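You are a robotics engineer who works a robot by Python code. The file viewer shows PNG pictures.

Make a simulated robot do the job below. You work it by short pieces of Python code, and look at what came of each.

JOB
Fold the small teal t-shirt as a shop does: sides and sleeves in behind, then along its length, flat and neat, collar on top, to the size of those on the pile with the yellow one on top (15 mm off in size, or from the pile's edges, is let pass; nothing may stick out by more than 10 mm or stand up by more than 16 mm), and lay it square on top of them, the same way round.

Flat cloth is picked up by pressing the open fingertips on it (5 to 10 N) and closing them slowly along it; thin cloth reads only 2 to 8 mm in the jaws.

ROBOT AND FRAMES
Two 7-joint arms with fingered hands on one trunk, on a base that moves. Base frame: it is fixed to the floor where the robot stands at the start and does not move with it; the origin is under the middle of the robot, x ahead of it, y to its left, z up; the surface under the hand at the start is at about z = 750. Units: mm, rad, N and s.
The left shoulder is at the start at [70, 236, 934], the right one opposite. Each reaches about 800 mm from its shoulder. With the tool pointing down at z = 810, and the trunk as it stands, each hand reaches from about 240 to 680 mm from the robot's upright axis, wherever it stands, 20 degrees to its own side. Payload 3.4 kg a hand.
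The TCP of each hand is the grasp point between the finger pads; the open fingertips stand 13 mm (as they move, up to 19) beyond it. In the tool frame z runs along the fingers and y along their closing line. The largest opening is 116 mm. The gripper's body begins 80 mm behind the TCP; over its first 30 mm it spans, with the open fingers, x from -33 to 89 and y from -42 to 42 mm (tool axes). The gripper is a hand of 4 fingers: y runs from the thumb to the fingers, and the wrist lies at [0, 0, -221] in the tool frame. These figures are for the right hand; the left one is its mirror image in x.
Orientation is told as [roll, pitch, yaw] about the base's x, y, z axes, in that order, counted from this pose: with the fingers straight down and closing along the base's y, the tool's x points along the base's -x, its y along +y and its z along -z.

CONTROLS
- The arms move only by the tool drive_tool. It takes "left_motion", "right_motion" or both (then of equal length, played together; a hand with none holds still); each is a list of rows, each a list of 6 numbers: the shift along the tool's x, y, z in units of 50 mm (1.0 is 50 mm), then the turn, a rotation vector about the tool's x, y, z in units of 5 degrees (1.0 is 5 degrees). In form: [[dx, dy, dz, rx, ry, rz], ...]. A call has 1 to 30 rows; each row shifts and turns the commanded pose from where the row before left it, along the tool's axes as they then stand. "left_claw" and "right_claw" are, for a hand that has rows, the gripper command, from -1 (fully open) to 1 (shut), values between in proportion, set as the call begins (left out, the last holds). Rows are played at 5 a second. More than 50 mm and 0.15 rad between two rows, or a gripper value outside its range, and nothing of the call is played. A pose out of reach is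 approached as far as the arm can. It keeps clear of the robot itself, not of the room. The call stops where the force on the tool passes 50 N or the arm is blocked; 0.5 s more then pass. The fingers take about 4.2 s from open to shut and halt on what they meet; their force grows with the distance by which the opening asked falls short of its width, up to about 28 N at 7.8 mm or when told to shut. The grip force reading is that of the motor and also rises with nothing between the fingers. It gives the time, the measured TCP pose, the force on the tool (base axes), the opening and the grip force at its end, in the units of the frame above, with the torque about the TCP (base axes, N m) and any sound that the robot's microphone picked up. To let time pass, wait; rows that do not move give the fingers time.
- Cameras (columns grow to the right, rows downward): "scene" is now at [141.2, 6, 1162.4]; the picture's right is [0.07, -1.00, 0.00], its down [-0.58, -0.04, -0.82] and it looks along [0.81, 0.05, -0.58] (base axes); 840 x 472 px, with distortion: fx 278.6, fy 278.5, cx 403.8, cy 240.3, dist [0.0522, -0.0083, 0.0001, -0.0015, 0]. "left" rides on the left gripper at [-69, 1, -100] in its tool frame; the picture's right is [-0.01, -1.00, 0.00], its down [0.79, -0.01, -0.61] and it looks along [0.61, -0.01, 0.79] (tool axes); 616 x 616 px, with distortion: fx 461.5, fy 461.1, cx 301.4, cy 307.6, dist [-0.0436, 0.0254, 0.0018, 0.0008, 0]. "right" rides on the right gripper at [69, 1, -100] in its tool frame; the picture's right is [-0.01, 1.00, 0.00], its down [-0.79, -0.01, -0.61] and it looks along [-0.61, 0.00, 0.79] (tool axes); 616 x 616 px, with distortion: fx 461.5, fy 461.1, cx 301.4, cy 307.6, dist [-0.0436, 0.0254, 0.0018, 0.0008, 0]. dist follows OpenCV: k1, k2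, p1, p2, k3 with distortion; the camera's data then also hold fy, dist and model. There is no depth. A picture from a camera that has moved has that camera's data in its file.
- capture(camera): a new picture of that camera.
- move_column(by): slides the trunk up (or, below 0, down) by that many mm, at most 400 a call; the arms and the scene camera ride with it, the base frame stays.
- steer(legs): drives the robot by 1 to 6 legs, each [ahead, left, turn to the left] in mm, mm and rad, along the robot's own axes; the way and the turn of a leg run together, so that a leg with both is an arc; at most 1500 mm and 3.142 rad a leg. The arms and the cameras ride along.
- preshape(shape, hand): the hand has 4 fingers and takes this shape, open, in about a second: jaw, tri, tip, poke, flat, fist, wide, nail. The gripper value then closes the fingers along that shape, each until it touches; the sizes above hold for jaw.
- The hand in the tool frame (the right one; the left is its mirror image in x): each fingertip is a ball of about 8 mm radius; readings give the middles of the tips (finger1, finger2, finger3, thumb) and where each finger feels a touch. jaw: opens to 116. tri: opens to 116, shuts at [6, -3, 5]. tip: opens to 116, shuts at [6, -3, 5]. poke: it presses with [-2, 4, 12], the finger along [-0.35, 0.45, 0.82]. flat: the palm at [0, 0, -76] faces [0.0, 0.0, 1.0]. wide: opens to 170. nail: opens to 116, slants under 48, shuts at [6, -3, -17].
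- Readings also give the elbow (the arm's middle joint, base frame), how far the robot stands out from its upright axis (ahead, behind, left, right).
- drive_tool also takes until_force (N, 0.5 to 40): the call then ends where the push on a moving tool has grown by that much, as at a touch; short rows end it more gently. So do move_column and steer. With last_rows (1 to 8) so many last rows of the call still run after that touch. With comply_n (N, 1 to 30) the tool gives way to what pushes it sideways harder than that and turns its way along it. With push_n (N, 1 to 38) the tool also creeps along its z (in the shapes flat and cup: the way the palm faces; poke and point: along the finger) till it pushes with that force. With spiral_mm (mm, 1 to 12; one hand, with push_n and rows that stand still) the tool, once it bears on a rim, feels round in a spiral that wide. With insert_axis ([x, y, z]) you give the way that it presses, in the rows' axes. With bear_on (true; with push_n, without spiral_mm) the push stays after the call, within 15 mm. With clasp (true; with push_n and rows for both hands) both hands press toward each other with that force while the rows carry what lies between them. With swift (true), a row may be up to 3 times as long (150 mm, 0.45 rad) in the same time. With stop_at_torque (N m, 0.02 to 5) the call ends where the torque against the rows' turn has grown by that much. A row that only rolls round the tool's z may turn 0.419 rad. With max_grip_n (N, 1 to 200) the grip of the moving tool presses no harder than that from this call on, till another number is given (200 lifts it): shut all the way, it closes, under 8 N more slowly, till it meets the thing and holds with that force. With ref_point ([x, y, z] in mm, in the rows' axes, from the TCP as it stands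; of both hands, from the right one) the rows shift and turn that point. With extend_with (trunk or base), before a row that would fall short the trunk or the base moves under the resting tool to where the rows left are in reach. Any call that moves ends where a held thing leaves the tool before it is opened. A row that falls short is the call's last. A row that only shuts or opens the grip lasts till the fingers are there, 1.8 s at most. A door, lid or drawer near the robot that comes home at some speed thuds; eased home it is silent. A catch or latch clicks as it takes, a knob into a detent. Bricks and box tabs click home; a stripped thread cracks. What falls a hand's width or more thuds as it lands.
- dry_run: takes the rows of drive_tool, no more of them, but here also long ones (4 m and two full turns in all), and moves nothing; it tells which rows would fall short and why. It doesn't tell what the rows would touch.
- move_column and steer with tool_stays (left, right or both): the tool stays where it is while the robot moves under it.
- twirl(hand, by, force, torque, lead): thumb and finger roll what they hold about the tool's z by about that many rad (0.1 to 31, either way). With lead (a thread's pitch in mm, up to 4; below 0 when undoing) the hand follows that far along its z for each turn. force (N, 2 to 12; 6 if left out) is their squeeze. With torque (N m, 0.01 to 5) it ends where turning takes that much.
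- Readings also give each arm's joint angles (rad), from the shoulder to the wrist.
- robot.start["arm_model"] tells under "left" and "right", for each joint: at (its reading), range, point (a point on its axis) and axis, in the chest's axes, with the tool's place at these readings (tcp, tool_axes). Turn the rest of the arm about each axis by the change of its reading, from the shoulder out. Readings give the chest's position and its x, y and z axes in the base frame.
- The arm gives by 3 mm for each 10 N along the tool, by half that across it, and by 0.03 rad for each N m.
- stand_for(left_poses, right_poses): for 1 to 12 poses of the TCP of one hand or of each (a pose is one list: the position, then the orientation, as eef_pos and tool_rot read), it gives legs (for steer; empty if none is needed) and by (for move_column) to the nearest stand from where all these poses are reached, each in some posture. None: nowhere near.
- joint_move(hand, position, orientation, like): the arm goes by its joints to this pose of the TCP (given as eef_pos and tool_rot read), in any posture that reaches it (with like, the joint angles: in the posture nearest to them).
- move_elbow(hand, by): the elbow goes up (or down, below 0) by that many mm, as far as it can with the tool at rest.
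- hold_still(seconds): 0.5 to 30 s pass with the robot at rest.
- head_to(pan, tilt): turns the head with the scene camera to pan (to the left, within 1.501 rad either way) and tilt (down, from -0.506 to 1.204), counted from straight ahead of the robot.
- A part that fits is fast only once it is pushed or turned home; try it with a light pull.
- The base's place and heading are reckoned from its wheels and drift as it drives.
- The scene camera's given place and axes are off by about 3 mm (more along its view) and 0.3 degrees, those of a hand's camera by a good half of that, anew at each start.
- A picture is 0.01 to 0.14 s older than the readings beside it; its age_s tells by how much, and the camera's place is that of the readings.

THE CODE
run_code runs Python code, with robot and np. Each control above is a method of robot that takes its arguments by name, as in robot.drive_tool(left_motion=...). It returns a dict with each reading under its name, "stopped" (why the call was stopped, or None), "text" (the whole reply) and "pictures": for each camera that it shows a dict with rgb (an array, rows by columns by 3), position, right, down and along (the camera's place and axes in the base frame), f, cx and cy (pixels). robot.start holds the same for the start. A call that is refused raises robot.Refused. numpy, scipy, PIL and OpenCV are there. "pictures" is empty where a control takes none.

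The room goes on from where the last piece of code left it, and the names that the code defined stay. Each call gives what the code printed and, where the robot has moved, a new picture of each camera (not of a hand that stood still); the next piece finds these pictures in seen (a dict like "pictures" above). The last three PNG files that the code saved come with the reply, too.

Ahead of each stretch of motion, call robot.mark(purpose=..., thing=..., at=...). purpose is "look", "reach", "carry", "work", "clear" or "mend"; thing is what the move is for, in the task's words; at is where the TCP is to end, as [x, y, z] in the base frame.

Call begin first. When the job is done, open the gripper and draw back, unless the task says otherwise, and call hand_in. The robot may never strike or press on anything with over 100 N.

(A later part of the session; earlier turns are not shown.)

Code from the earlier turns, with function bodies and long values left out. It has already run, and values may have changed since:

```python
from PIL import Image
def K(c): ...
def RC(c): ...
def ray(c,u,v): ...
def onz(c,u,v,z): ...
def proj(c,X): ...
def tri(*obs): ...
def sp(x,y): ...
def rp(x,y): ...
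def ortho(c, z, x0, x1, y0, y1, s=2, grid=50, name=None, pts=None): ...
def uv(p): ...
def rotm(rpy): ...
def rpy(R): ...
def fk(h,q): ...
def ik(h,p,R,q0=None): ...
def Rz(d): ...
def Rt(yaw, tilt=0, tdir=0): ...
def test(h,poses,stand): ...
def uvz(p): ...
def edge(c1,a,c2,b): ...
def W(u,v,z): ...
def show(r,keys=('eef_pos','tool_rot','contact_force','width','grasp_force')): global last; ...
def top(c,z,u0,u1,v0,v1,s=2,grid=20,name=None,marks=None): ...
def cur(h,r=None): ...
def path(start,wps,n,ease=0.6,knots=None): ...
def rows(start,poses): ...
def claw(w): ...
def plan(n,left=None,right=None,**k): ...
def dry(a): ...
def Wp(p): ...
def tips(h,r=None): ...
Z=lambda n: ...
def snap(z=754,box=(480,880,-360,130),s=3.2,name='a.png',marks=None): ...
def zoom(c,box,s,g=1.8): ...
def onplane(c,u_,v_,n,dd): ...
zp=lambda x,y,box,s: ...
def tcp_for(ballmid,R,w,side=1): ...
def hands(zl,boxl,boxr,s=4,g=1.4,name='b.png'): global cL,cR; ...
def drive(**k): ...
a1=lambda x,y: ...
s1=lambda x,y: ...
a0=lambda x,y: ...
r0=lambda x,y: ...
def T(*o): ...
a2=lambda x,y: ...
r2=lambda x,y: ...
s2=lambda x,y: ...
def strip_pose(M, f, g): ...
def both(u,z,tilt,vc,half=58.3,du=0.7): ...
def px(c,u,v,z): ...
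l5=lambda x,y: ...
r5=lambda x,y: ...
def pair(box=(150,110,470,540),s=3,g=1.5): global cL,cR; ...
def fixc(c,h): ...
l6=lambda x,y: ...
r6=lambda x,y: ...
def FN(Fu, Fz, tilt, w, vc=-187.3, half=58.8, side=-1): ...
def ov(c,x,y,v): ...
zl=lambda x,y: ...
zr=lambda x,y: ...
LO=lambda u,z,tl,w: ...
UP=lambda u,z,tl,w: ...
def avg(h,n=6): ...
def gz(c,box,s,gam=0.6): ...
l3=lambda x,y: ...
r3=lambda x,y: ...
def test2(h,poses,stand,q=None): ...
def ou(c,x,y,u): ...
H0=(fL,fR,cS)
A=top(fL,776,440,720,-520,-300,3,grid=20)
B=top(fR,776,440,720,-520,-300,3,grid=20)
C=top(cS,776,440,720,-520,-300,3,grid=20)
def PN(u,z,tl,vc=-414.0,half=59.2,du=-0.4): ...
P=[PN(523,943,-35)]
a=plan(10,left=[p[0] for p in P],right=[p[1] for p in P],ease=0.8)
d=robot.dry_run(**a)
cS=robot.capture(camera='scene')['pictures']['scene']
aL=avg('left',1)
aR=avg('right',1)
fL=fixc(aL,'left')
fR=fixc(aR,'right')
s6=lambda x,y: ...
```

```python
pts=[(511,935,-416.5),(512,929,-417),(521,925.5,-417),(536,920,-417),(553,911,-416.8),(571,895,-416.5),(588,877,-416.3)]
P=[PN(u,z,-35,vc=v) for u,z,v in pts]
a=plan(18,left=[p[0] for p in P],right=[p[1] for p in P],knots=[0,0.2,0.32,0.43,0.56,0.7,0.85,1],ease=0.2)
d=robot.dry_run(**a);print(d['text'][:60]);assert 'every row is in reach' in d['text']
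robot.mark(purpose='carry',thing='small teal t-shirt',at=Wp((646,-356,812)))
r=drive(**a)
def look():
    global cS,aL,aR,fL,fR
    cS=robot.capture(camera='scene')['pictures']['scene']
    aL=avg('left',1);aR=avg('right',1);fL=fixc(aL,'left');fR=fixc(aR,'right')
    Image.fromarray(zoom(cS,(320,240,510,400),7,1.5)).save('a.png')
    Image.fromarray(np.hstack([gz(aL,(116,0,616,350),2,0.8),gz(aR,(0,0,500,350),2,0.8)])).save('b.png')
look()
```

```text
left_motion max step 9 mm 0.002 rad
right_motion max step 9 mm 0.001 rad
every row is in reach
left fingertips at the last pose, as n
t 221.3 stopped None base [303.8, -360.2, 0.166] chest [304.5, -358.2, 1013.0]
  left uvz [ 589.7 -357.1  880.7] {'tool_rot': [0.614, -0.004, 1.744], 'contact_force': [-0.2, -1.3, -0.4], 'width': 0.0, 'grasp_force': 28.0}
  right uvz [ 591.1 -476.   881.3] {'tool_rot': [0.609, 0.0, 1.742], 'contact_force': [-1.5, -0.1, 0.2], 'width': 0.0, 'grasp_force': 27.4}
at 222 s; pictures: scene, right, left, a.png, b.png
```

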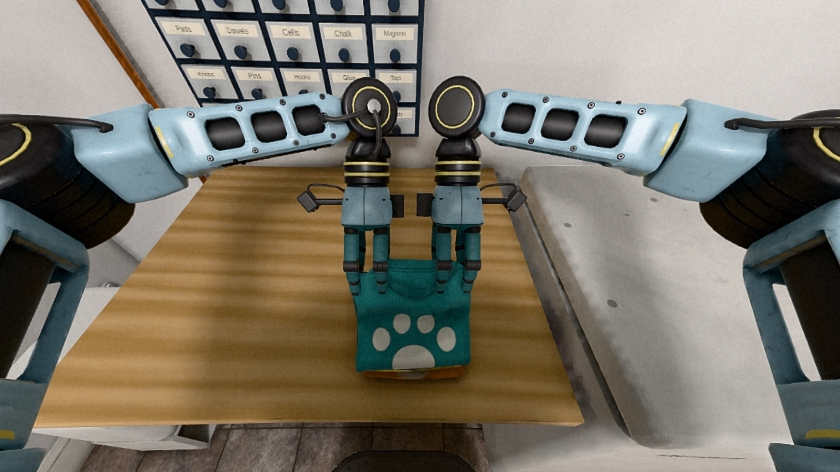

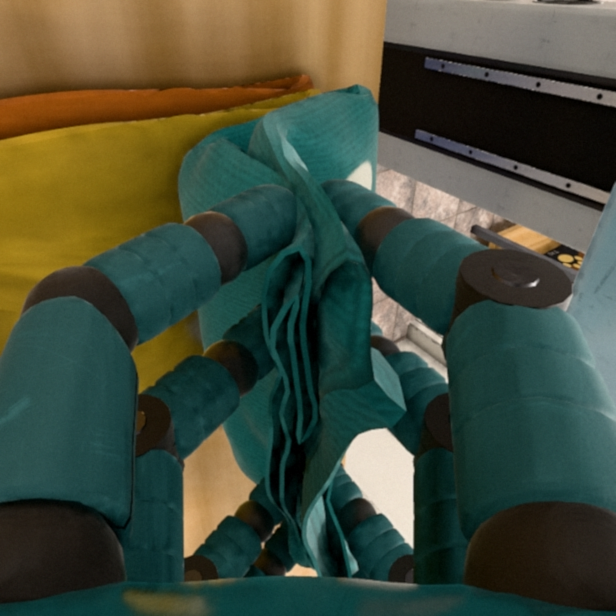

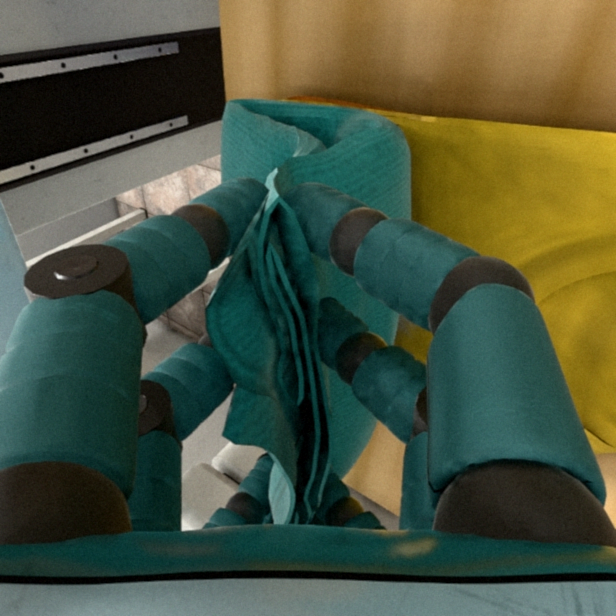

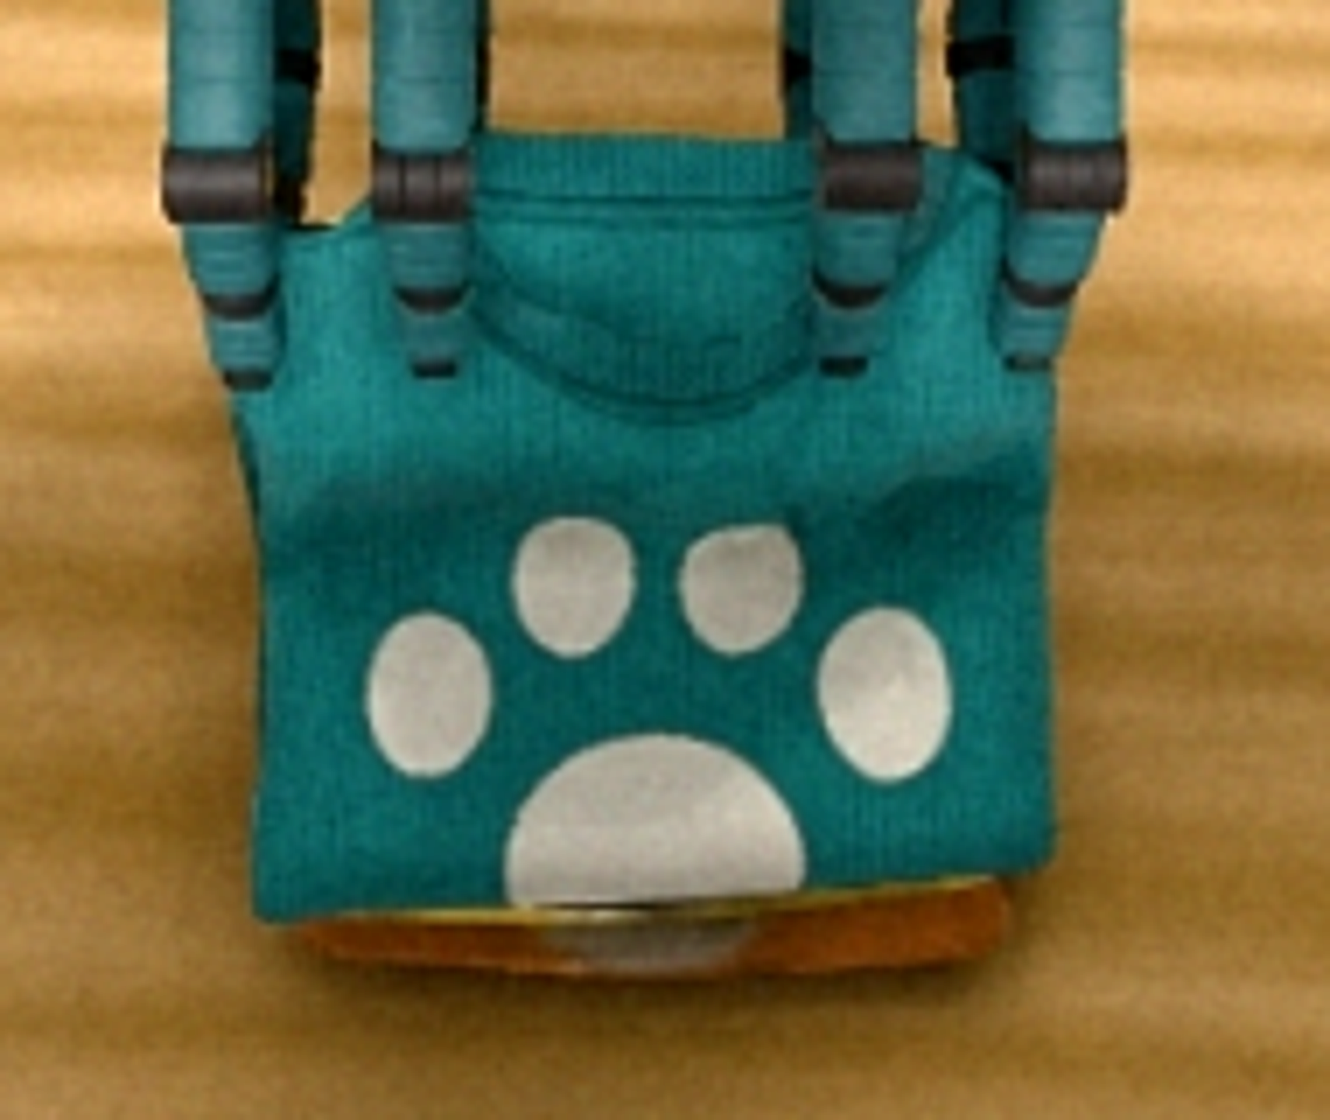

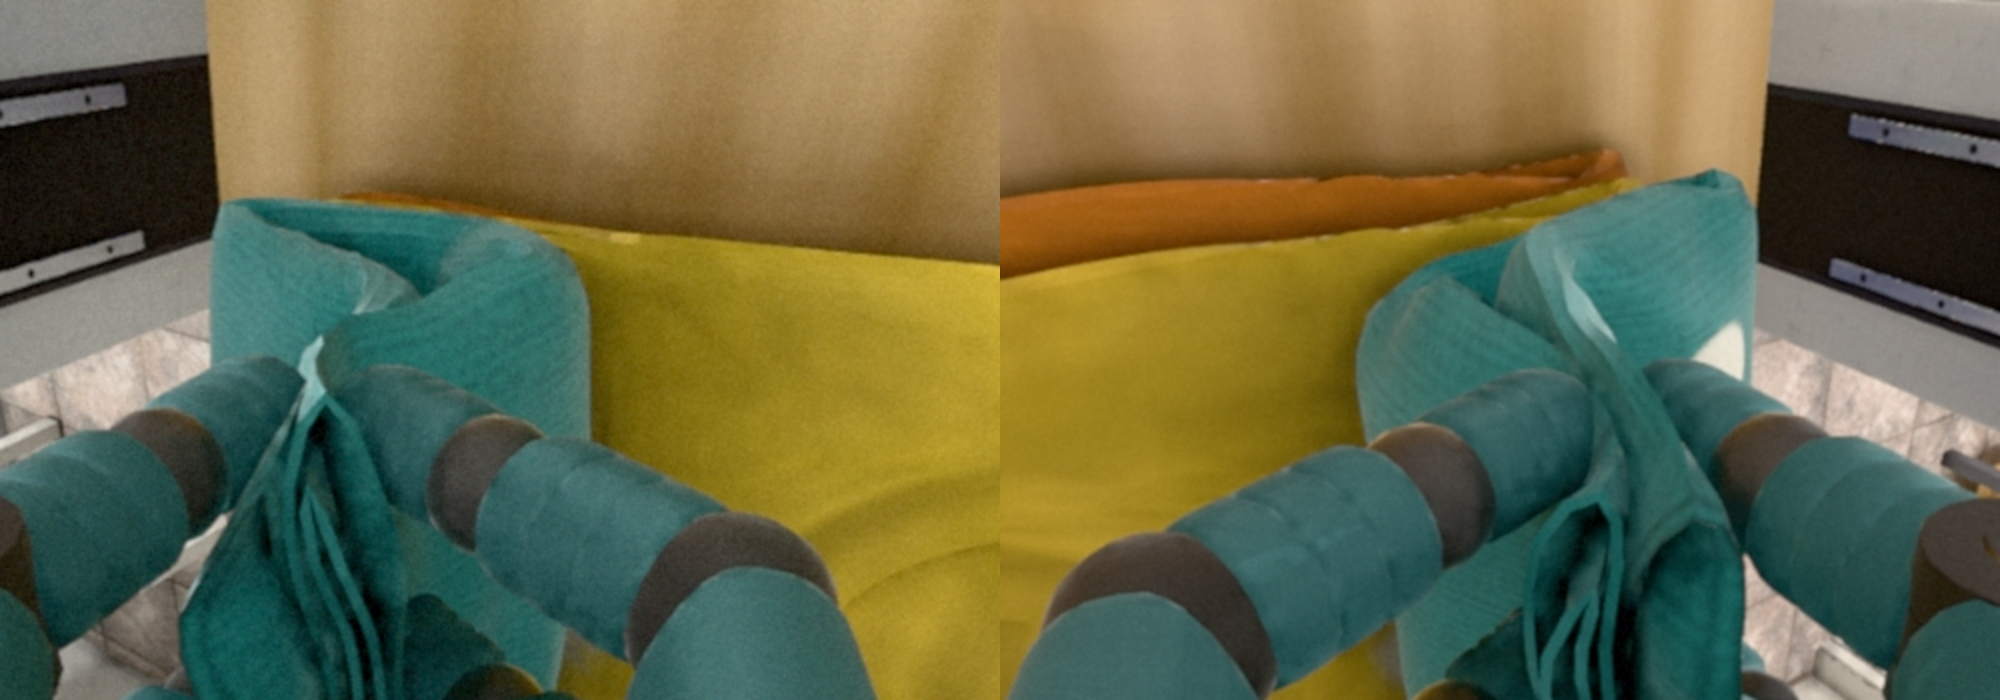

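```python
s7=lambda x,y:(320+x/7,240+y/7)
print('NL',T((cS,*s7(256,912)),(fL,230,101)),T((cS,*s7(256,912)),(fL,224,106)))
print('NR',T((cS,*s7(1053,858)),(fR,367,89)),T((cS,*s7(1053,858)),(fR,376,100)))
for n,p in(('NL',(260,920)),('NM',(660,902)),('NR',(1045,870)),('yN',(660,918)),('oN',(660,978))): print(n,[uvz(onz(cS,*s7(*p),z)).round(1).tolist() for z in(773,790,800)])
for p in[(300,228),(560,255),(588,300)]: print('Lc',[uvz(onz(fL,116+p[0]/2,p[1]/2,z)).round(0).tolist() for z in(790,805,820)])
print(tips('left'),tips('right'))
```

```text
NL (array([ 492.9, -339. ,  793. ]), [0.2, 0.2]) (array([ 492. , -340.1,  796.6]), [0.8, 0.8])
NR (array([ 500.2, -500.4,  802.8]), [1.9, 1.9]) (array([ 498.9, -497.9,  808.3]), [3.2, 3.2])
NL [[497.1, -336.7, 773.0], [492.1, -339.4, 790.0], [489.2, -340.9, 800.0]]
NM [[500.0, -422.7, 773.0], [494.9, -422.1, 790.0], [491.9, -421.7, 800.0]]
NR [[506.5, -506.9, 773.0], [501.2, -503.1, 790.0], [498.0, -500.8, 800.0]]
yN [[496.8, -422.6, 773.0], [491.8, -422.0, 790.0], [488.9, -421.6, 800.0]]
oN [[485.1, -422.2, 773.0], [480.6, -421.6, 790.0], [477.9, -421.3, 800.0]]
Lc [[512.0, -343.0, 790.0], [523.0, -338.0, 805.0], [535.0, -334.0, 820.0]]
Lc [[575.0, -338.0, 790.0], [582.0, -334.0, 805.0], [588.0, -330.0, 820.0]]
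Lc [[582.0, -346.0, 790.0], [588.0, -341.0, 805.0], [594.0, -336.0, 820.0]]
[[575.8, -337.8, 881.7], [579.4, -376.0, 881.3], [593.6, -375.9, 872.5], [592.6, -337.8, 875.5]] [[578.7, -495.1, 881.5], [578.9, -456.6, 881.2], [594.8, -457.1, 873.0], [594.7, -494.9, 874.6]]
at 222 s; pictures: none, as the robot has not moved
```

```python
pts=[(606,872,-36,-416.2,0),(619,861,-38,-416,0.3),(630,843,-41,-415.8,0.5)]
P=[PN(u,z,t,vc=v,du=du) for u,z,t,v,du in pts]
a=plan(9,left=[p[0] for p in P],right=[p[1] for p in P],knots=[0,0.33,0.64,1],ease=0.4)
d=robot.dry_run(**a);print(d['text'][:60]);assert 'every row is in reach' in d['text']
r=drive(**a);look()
print(r['left_joint angles'],r['right_joint angles'])
```

```text
left_motion max step 8 mm 0.017 rad
right_motion max step 7 mm 0.017 rad
every row is in reach
left fingertips at the last pose, as n
t 223.8 stopped None base [303.8, -360.2, 0.166] chest [305.0, -358.1, 1013.1]
  left uvz [ 634.3 -356.3  846.7] {'tool_rot': [0.717, -0.003, 1.751], 'contact_force': [-0.5, 0.8, -0.5], 'width': 0.0, 'grasp_force': 28.2}
  right uvz [ 632.6 -474.7  846.6] {'tool_rot': [0.719, 0.005, 1.749], 'contact_force': [-0.9, -0.2, -0.4], 'width': 0.0, 'grasp_force': 27.6}
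[1.66, 0.267, -1.7, 1.22, -0.855, 1.904, 1.037] [1.691, 0.305, -1.749, 1.258, 2.307, -1.897, -2.143]
at 224 s; pictures: scene, right, left, a.png, b.png
```

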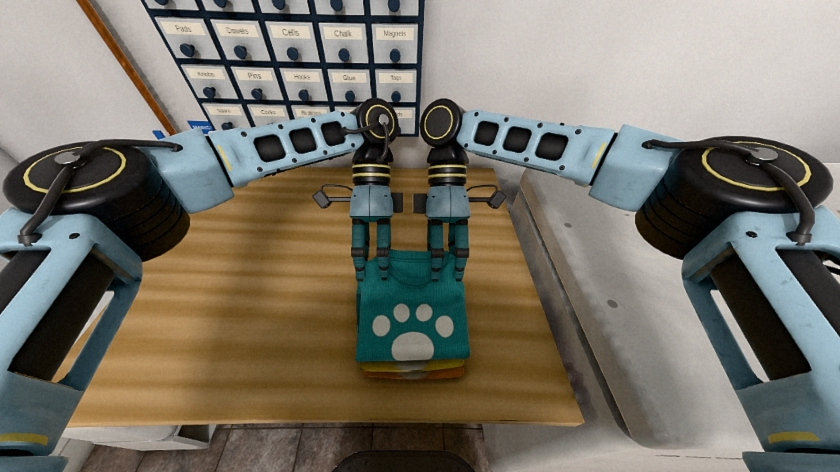

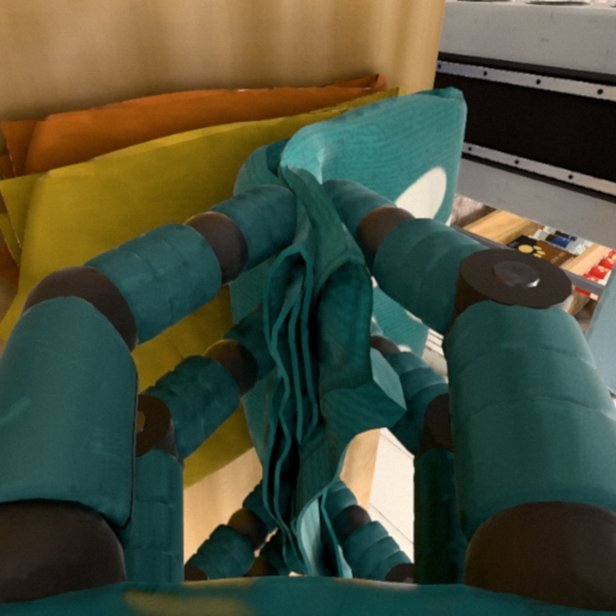

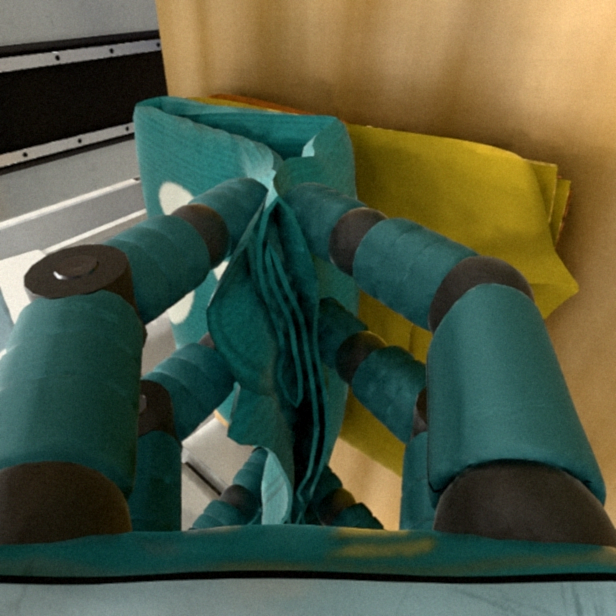

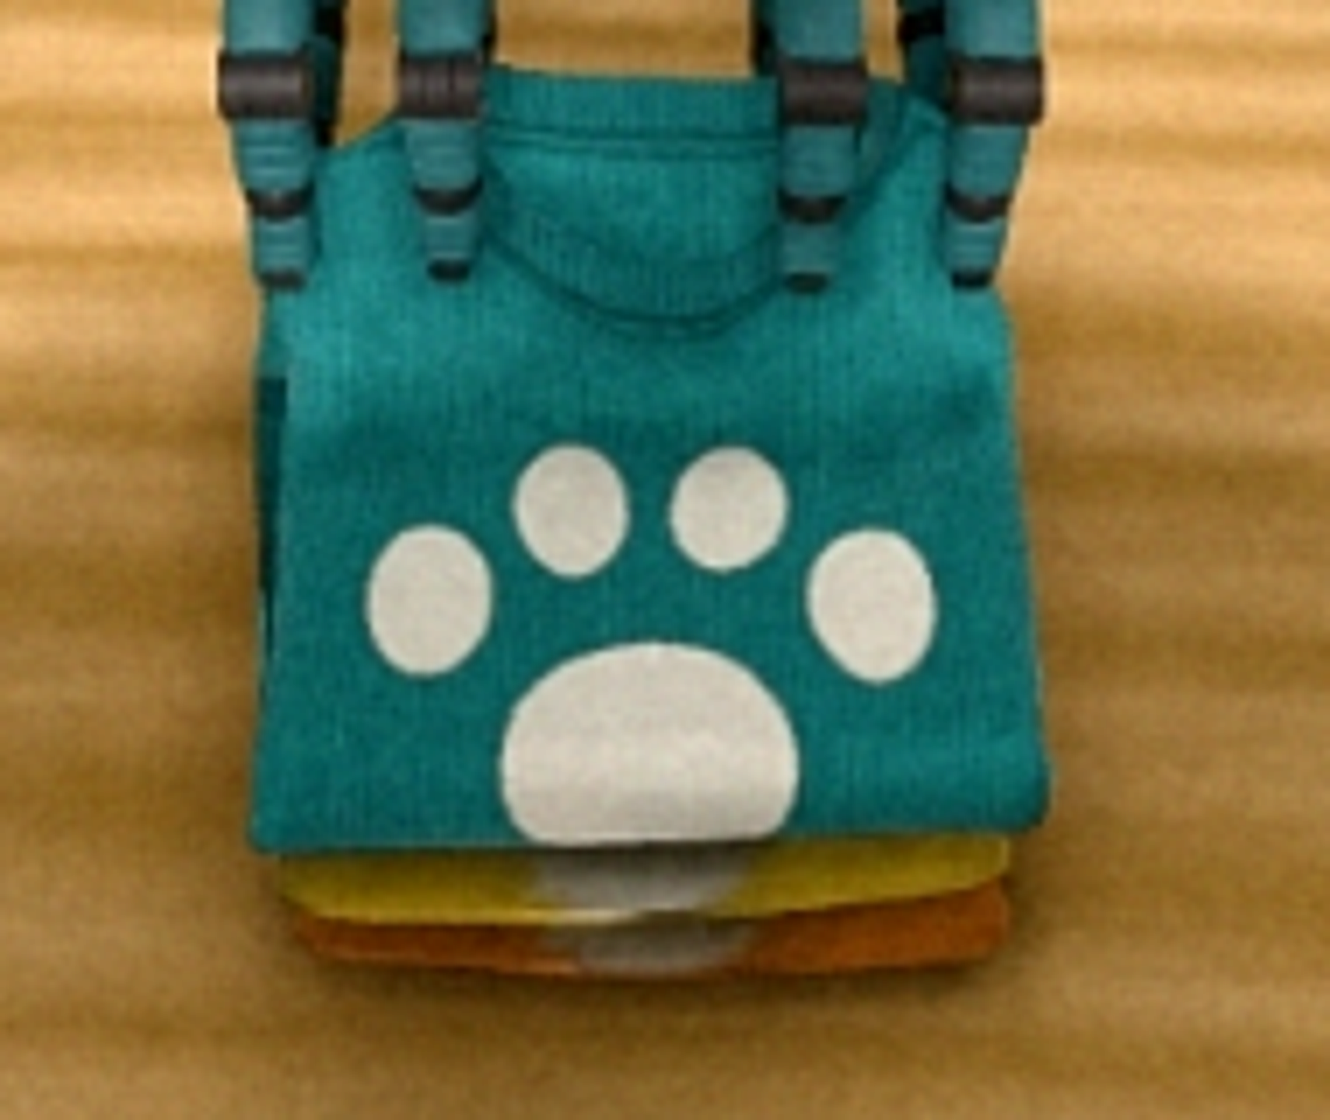

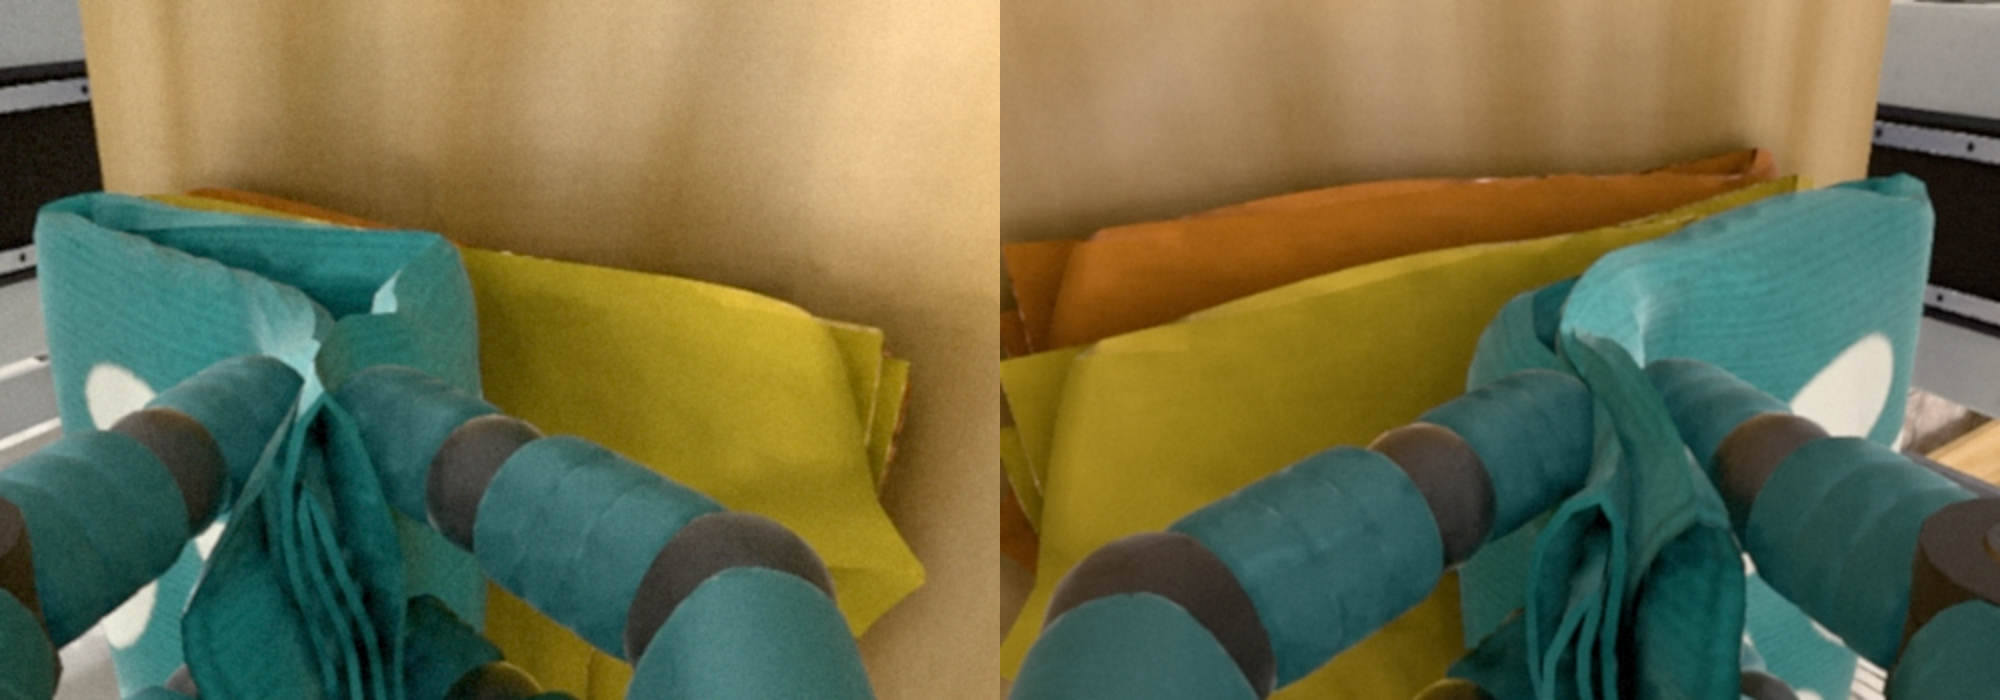

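```python
print('NL',T((cS,*s7(253,842)),(fL,116+45/2,208/2)))
print('NR',T((cS,*s7(1046,812)),(fR,925/2,185/2)))
for n,p in(('NL',(258,852)),('NM',(660,843)),('NR',(1040,828)),('yNL',(290,895)),('yN',(660,920)),('yNR',(1005,880))): print(n,[uvz(onz(cS,*s7(*p),z)).round(1).tolist() for z in(773,790,800)])
print('yellow L collar pt',T((fL,116+925/2,578/2),(H0[1],*px(H0[1],699,-360,776))))
for n,p in(('y hem L',(880,330)),('y hem L2',(908,362)),('y sh L',(815,315))): print(n,[uvz(onz(fL,116+p[0]/2,p[1]/2,z)).round(1).tolist() for z in(768,776)])
for n,p in(('y sh R',(1085,352)),('o sh R',(1095,238)),('o hem R',(1008,245)),('y hem R',(1000,362)),('o mid',(1350,185)),('y mid',(1400,255))): print(n,[uvz(onz(fR,(p[0]-1000)/2,p[1]/2,z)).round(1).tolist() for z in(758,768,776)])
print(tips('left'),tips('right'))
for t,u,z in[(-41,641,803),(-45,641,803),(-38,700,815),(-34,720,830)]:
    p=PN(u,z,t,vc=-415.8);print(t,u,z,end=' ');a=plan(6,left=[p[0]],right=[p[1]]);print(robot.dry_run(**a)['text'][:200].split('\n')[0])
```

```text
NL (array([ 503.8, -338.6,  802.4]), [0.4, 0.4])
NR (array([ 507. , -499.3,  809.2]), [1.6, 1.6])
NL [[511.2, -334.8, 773.0], [505.7, -337.5, 790.0], [502.5, -339.1, 800.0]]
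NM [[512.3, -423.1, 773.0], [506.8, -422.4, 790.0], [503.6, -422.1, 800.0]]
NR [[515.5, -507.3, 773.0], [509.8, -503.5, 790.0], [506.5, -501.2, 800.0]]
yNL [[502.3, -342.7, 773.0], [497.1, -345.1, 790.0], [494.1, -346.5, 800.0]]
yN [[496.6, -422.6, 773.0], [491.7, -422.0, 790.0], [488.8, -421.6, 800.0]]
yNR [[504.6, -497.9, 773.0], [499.4, -494.5, 790.0], [496.3, -492.4, 800.0]]
yellow L collar pt (array([ 692.8, -363.8,  782.9]), [1.1, 1.1])
y hem L [[671.5, -334.6, 768.0], [672.9, -332.1, 776.0]]
y hem L2 [[676.7, -338.1, 768.0], [677.9, -335.5, 776.0]]
y sh L [[661.8, -334.6, 768.0], [663.7, -332.2, 776.0]]
y sh R [[667.7, -488.0, 758.0], [669.6, -491.2, 768.0], [671.2, -493.8, 776.0]]
o sh R [[660.8, -504.7, 758.0], [663.1, -506.9, 768.0], [665.0, -508.7, 776.0]]
o hem R [[673.0, -506.0, 758.0], [674.6, -508.1, 768.0], [675.9, -509.9, 776.0]]
y hem R [[680.0, -489.6, 758.0], [681.2, -492.8, 768.0], [682.1, -495.3, 776.0]]
o mid [[615.6, -505.6, 758.0], [620.7, -507.8, 768.0], [624.8, -509.5, 776.0]]
y mid [[607.3, -491.5, 758.0], [612.9, -494.6, 768.0], [617.3, -497.0, 776.0]]
[[619.5, -337.0, 850.2], [624.2, -375.2, 848.4], [637.4, -375.0, 838.2], [635.9, -336.9, 841.5]] [[620.4, -493.9, 848.3], [620.3, -455.4, 847.7], [635.2, -455.8, 837.8], [635.5, -493.6, 839.7]]
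-41 641 803 left_motion max step 9 mm 0.001 rad
right_motion max step 9 mm 0.001 rad
every row is in reach
-45 641 803 left_motion max step 9 mm 0.015 rad
right_motion max step 9 mm 0.014 rad
every row is in reach
-38 700 815 left_motion max step 16 mm 0.011 rad
right_motion max step 16 mm 0.012 rad
every row is in reach
-34 720 830 left_motion max step 19 mm 0.026 rad
right_motion max step 19 mm 0.027 rad
every row is in reach
at 224 s; pictures: scene
```

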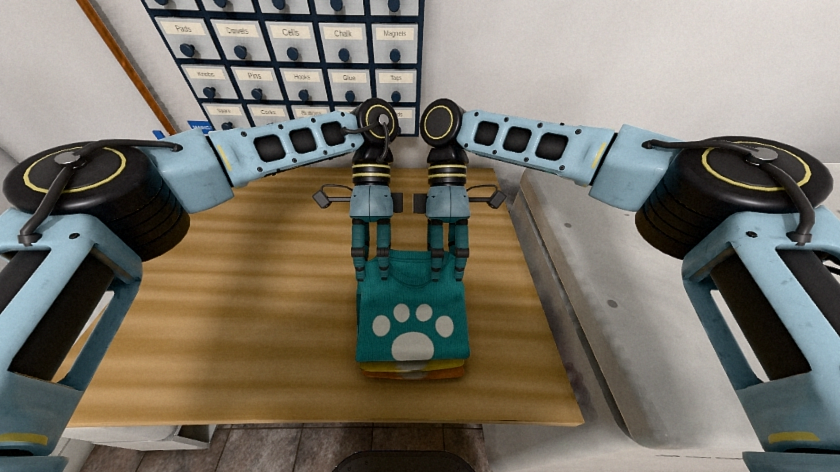

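```python
pts=[(635,827,-42,-415.8,0.3),(640,808,-43,-415.8,0.0)]
P=[PN(u,z,t,vc=v,du=du) for u,z,t,v,du in pts]
a=plan(7,left=[p[0] for p in P],right=[p[1] for p in P],knots=[0,0.48,1],ease=0.5)
d=robot.dry_run(**a);print(d['text'][:60]);assert 'every row is in reach' in d['text']
r=drive(**a);look()
print(tips('left'),tips('right'));print(r['left_joint angles'],r['right_joint angles'])
```

```text
left_motion max step 6 mm 0.006 rad
right_motion max step 6 mm 0.006 rad
every row is in reach
left fingertips at the last pose, as n
t 226.2 stopped None base [303.8, -360.2, 0.166] chest [304.2, -358.4, 1013.3]
  left uvz [ 643.4 -357.1  812.6] {'tool_rot': [0.75, 0.004, 1.744], 'contact_force': [-0.2, -0.5, 1.8], 'width': 0.0, 'grasp_force': 28.5}
  right uvz [ 643.1 -474.9  812.7] {'tool_rot': [0.756, -0.007, 1.747], 'contact_force': [-1.5, -0.9, 4.3], 'width': 0.0, 'grasp_force': 27.5}
[[628.9, -337.8, 816.5], [633.2, -376.0, 814.7], [646.0, -376.0, 804.1], [645.0, -337.9, 807.2]] [[630.9, -494.1, 814.6], [630.9, -455.6, 814.5], [645.4, -455.9, 804.1], [645.8, -493.7, 805.4]]
[1.587, 0.213, -1.73, 1.101, -0.892, 1.906, 0.948] [1.627, 0.251, -1.796, 1.134, 2.292, -1.892, -2.239]
at 228 s; pictures: scene, right, left, a.png, b.png
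```

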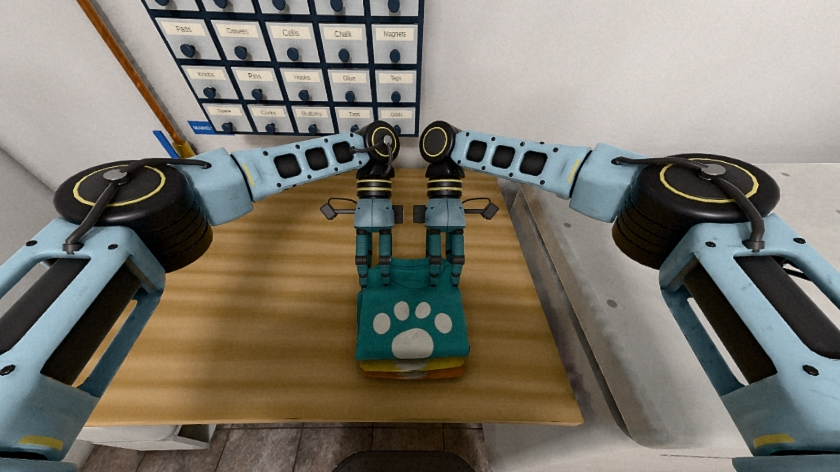

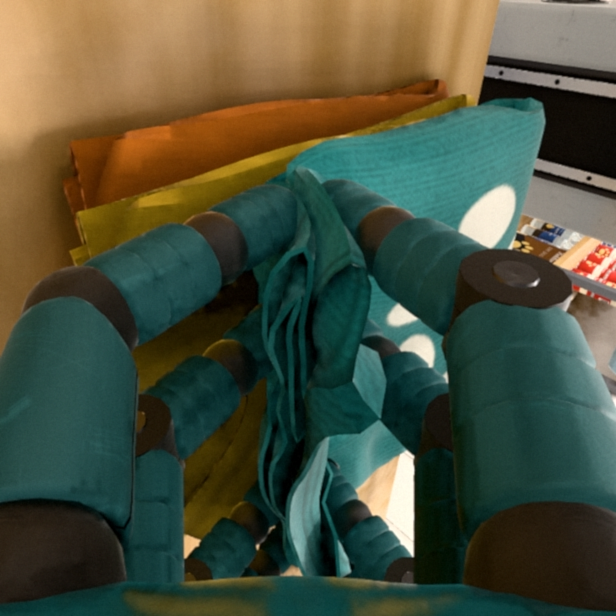

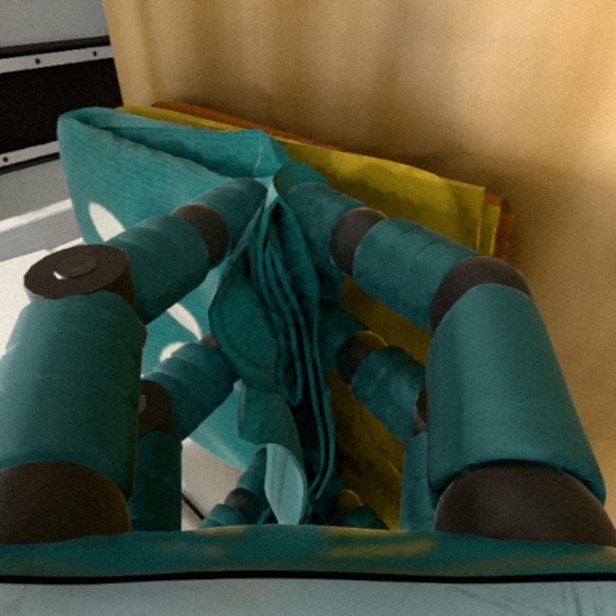

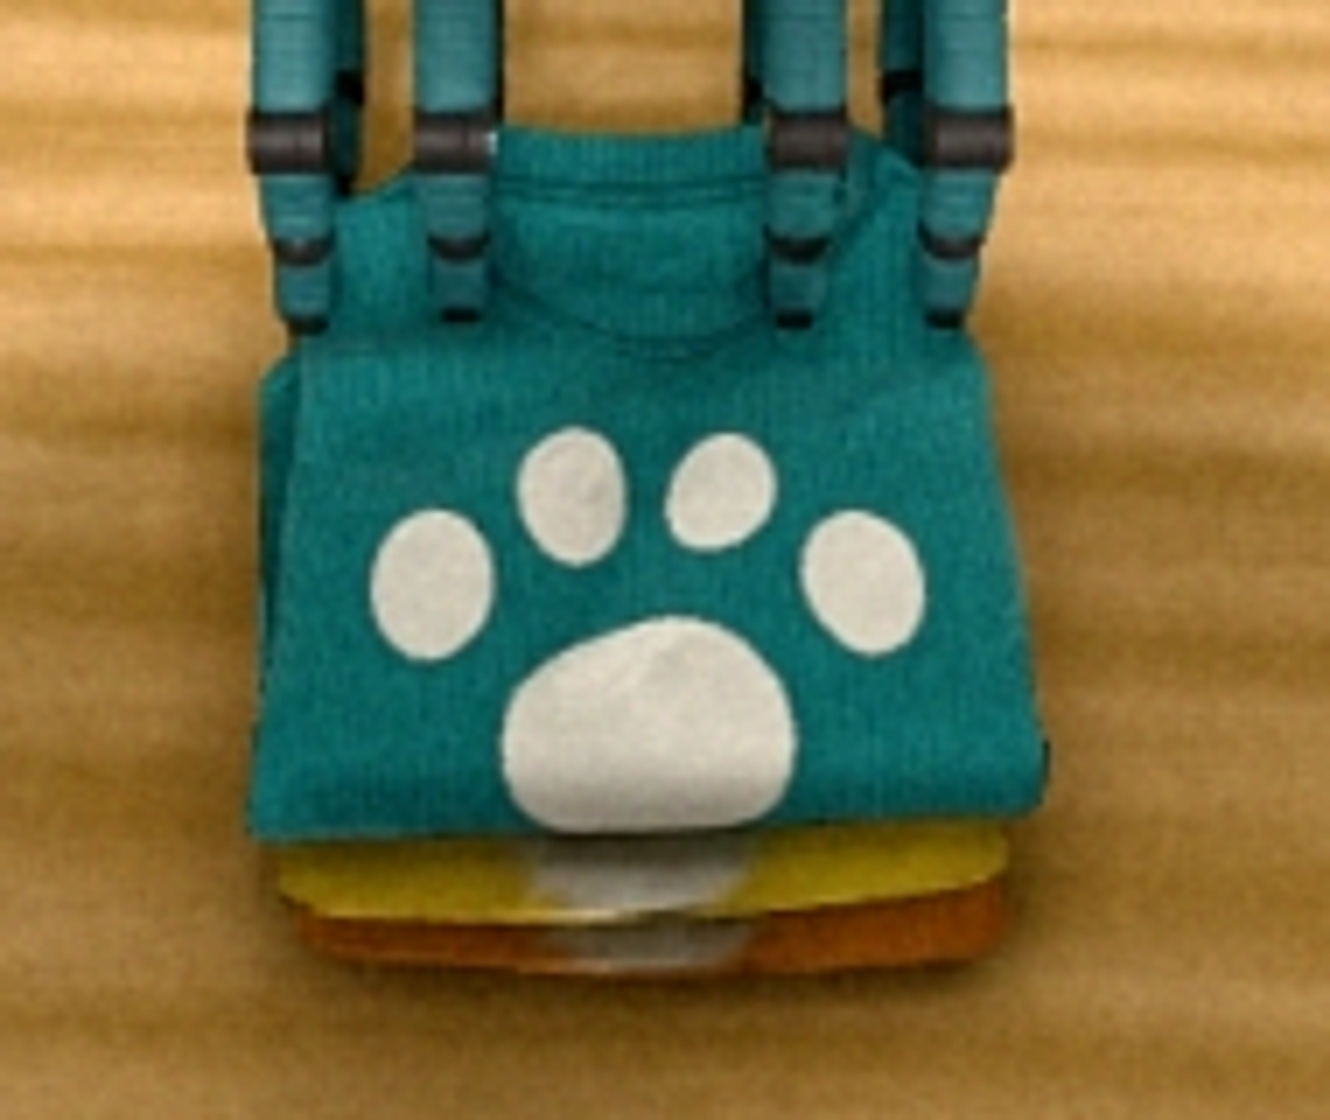

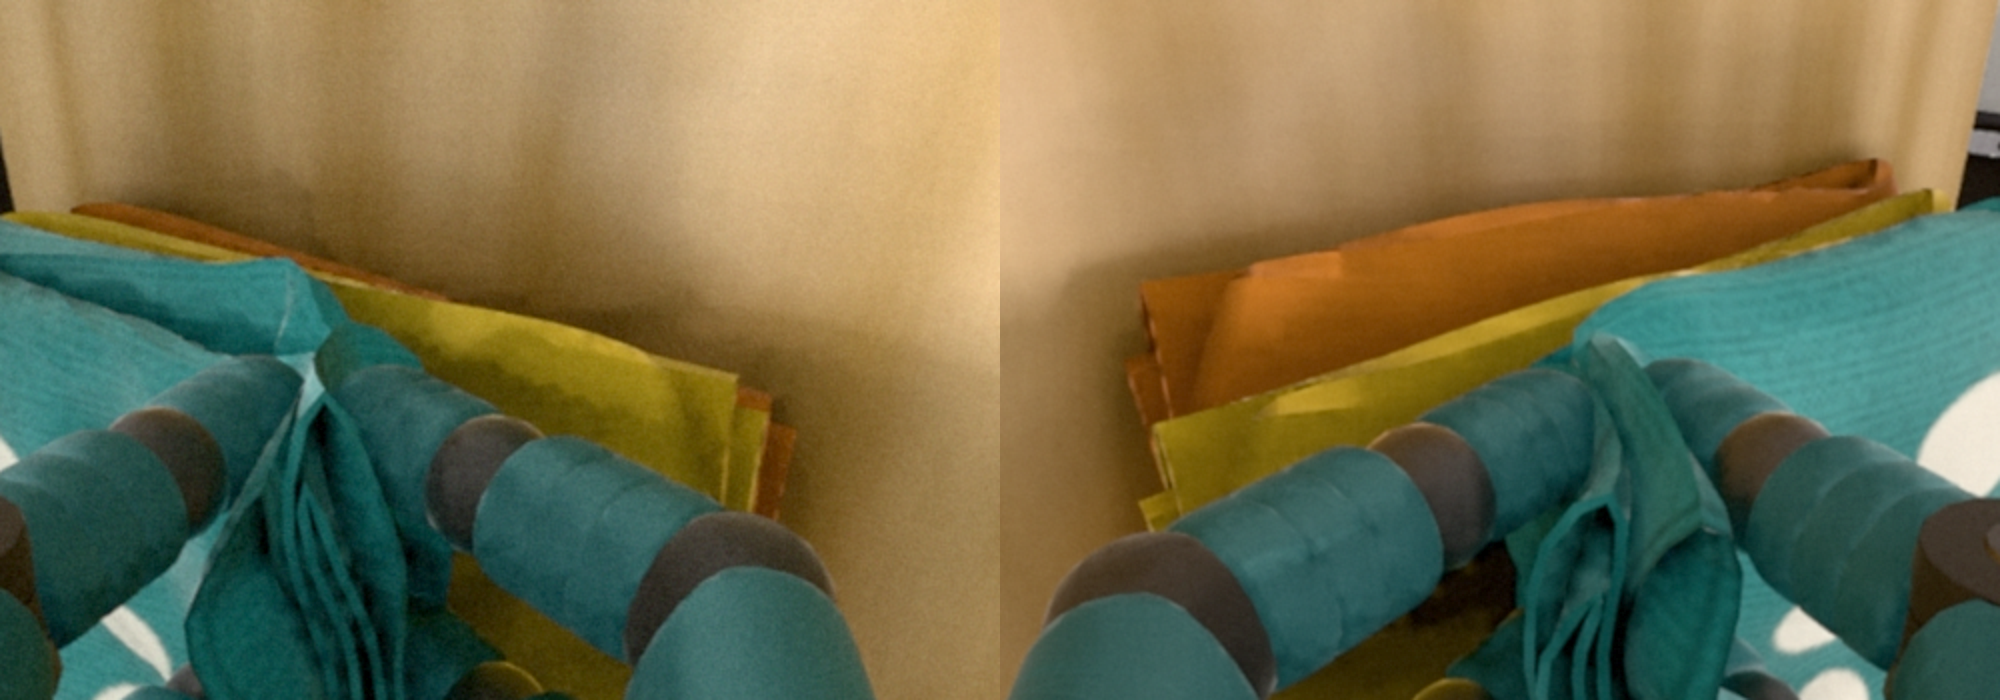

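```python
FR=lambda u,z,tl,w:FN(u,z,tl,w,vc=-415.9,half=59.0,side=-1)
P=[FR(650,808,-43,14),FR(658,808,-43,34)]
print(P[0][0][0],P[1][0][0])
a=plan(6,left=[p[0] for p in P],right=[p[1] for p in P],knots=[0,0.42,1],ease=0.0)
d=robot.dry_run(**a);print(d['text'][:60]);assert 'every row is in reach' in d['text']
robot.mark(purpose='clear',thing='small teal t-shirt',at=Wp((705,-357,850)))
r=drive(**a,left_claw=claw(34),right_claw=claw(34));look()
print(tips('left'),tips('right'))
Image.fromarray(np.hstack([gz(aL,(40,80,540,560),2,0.7),gz(aR,(60,70,560,550),2,0.7)])).save('b.png')
```

```text
(np.float64(642.439686276025), -356.9, np.float64(821.8867439090334)) (np.float64(643.1261492598333), -356.9, np.float64(828.7067275096583))
left_motion max step 4 mm 0.002 rad
right_motion max step 4 mm 0.004 rad
every row is in reach
left fingertips at the last pose, as n
t 232.2 stopped None base [303.8, -360.2, 0.166] chest [305.0, -358.1, 1013.2]
  left uvz [ 643.4 -356.5  828. ] {'tool_rot': [0.75, 0.004, 1.744], 'contact_force': [0.6, 0.9, -1.4], 'width': 17.8, 'grasp_force': 2.4}
  right uvz [ 643.3 -474.8  827.8] {'tool_rot': [0.749, 0.0, 1.749], 'contact_force': [-0.8, -0.6, -0.4], 'width': 19.6, 'grasp_force': 1.3}
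[[634.0, -338.1, 832.4], [632.6, -375.1, 834.0], [650.3, -375.5, 817.9], [651.3, -336.8, 815.9]] [[632.8, -493.8, 833.9], [632.1, -455.3, 834.0], [650.5, -456.0, 816.8], [653.2, -493.5, 814.2]]
at 232 s; pictures: scene, right, left, a.png, b.png
```

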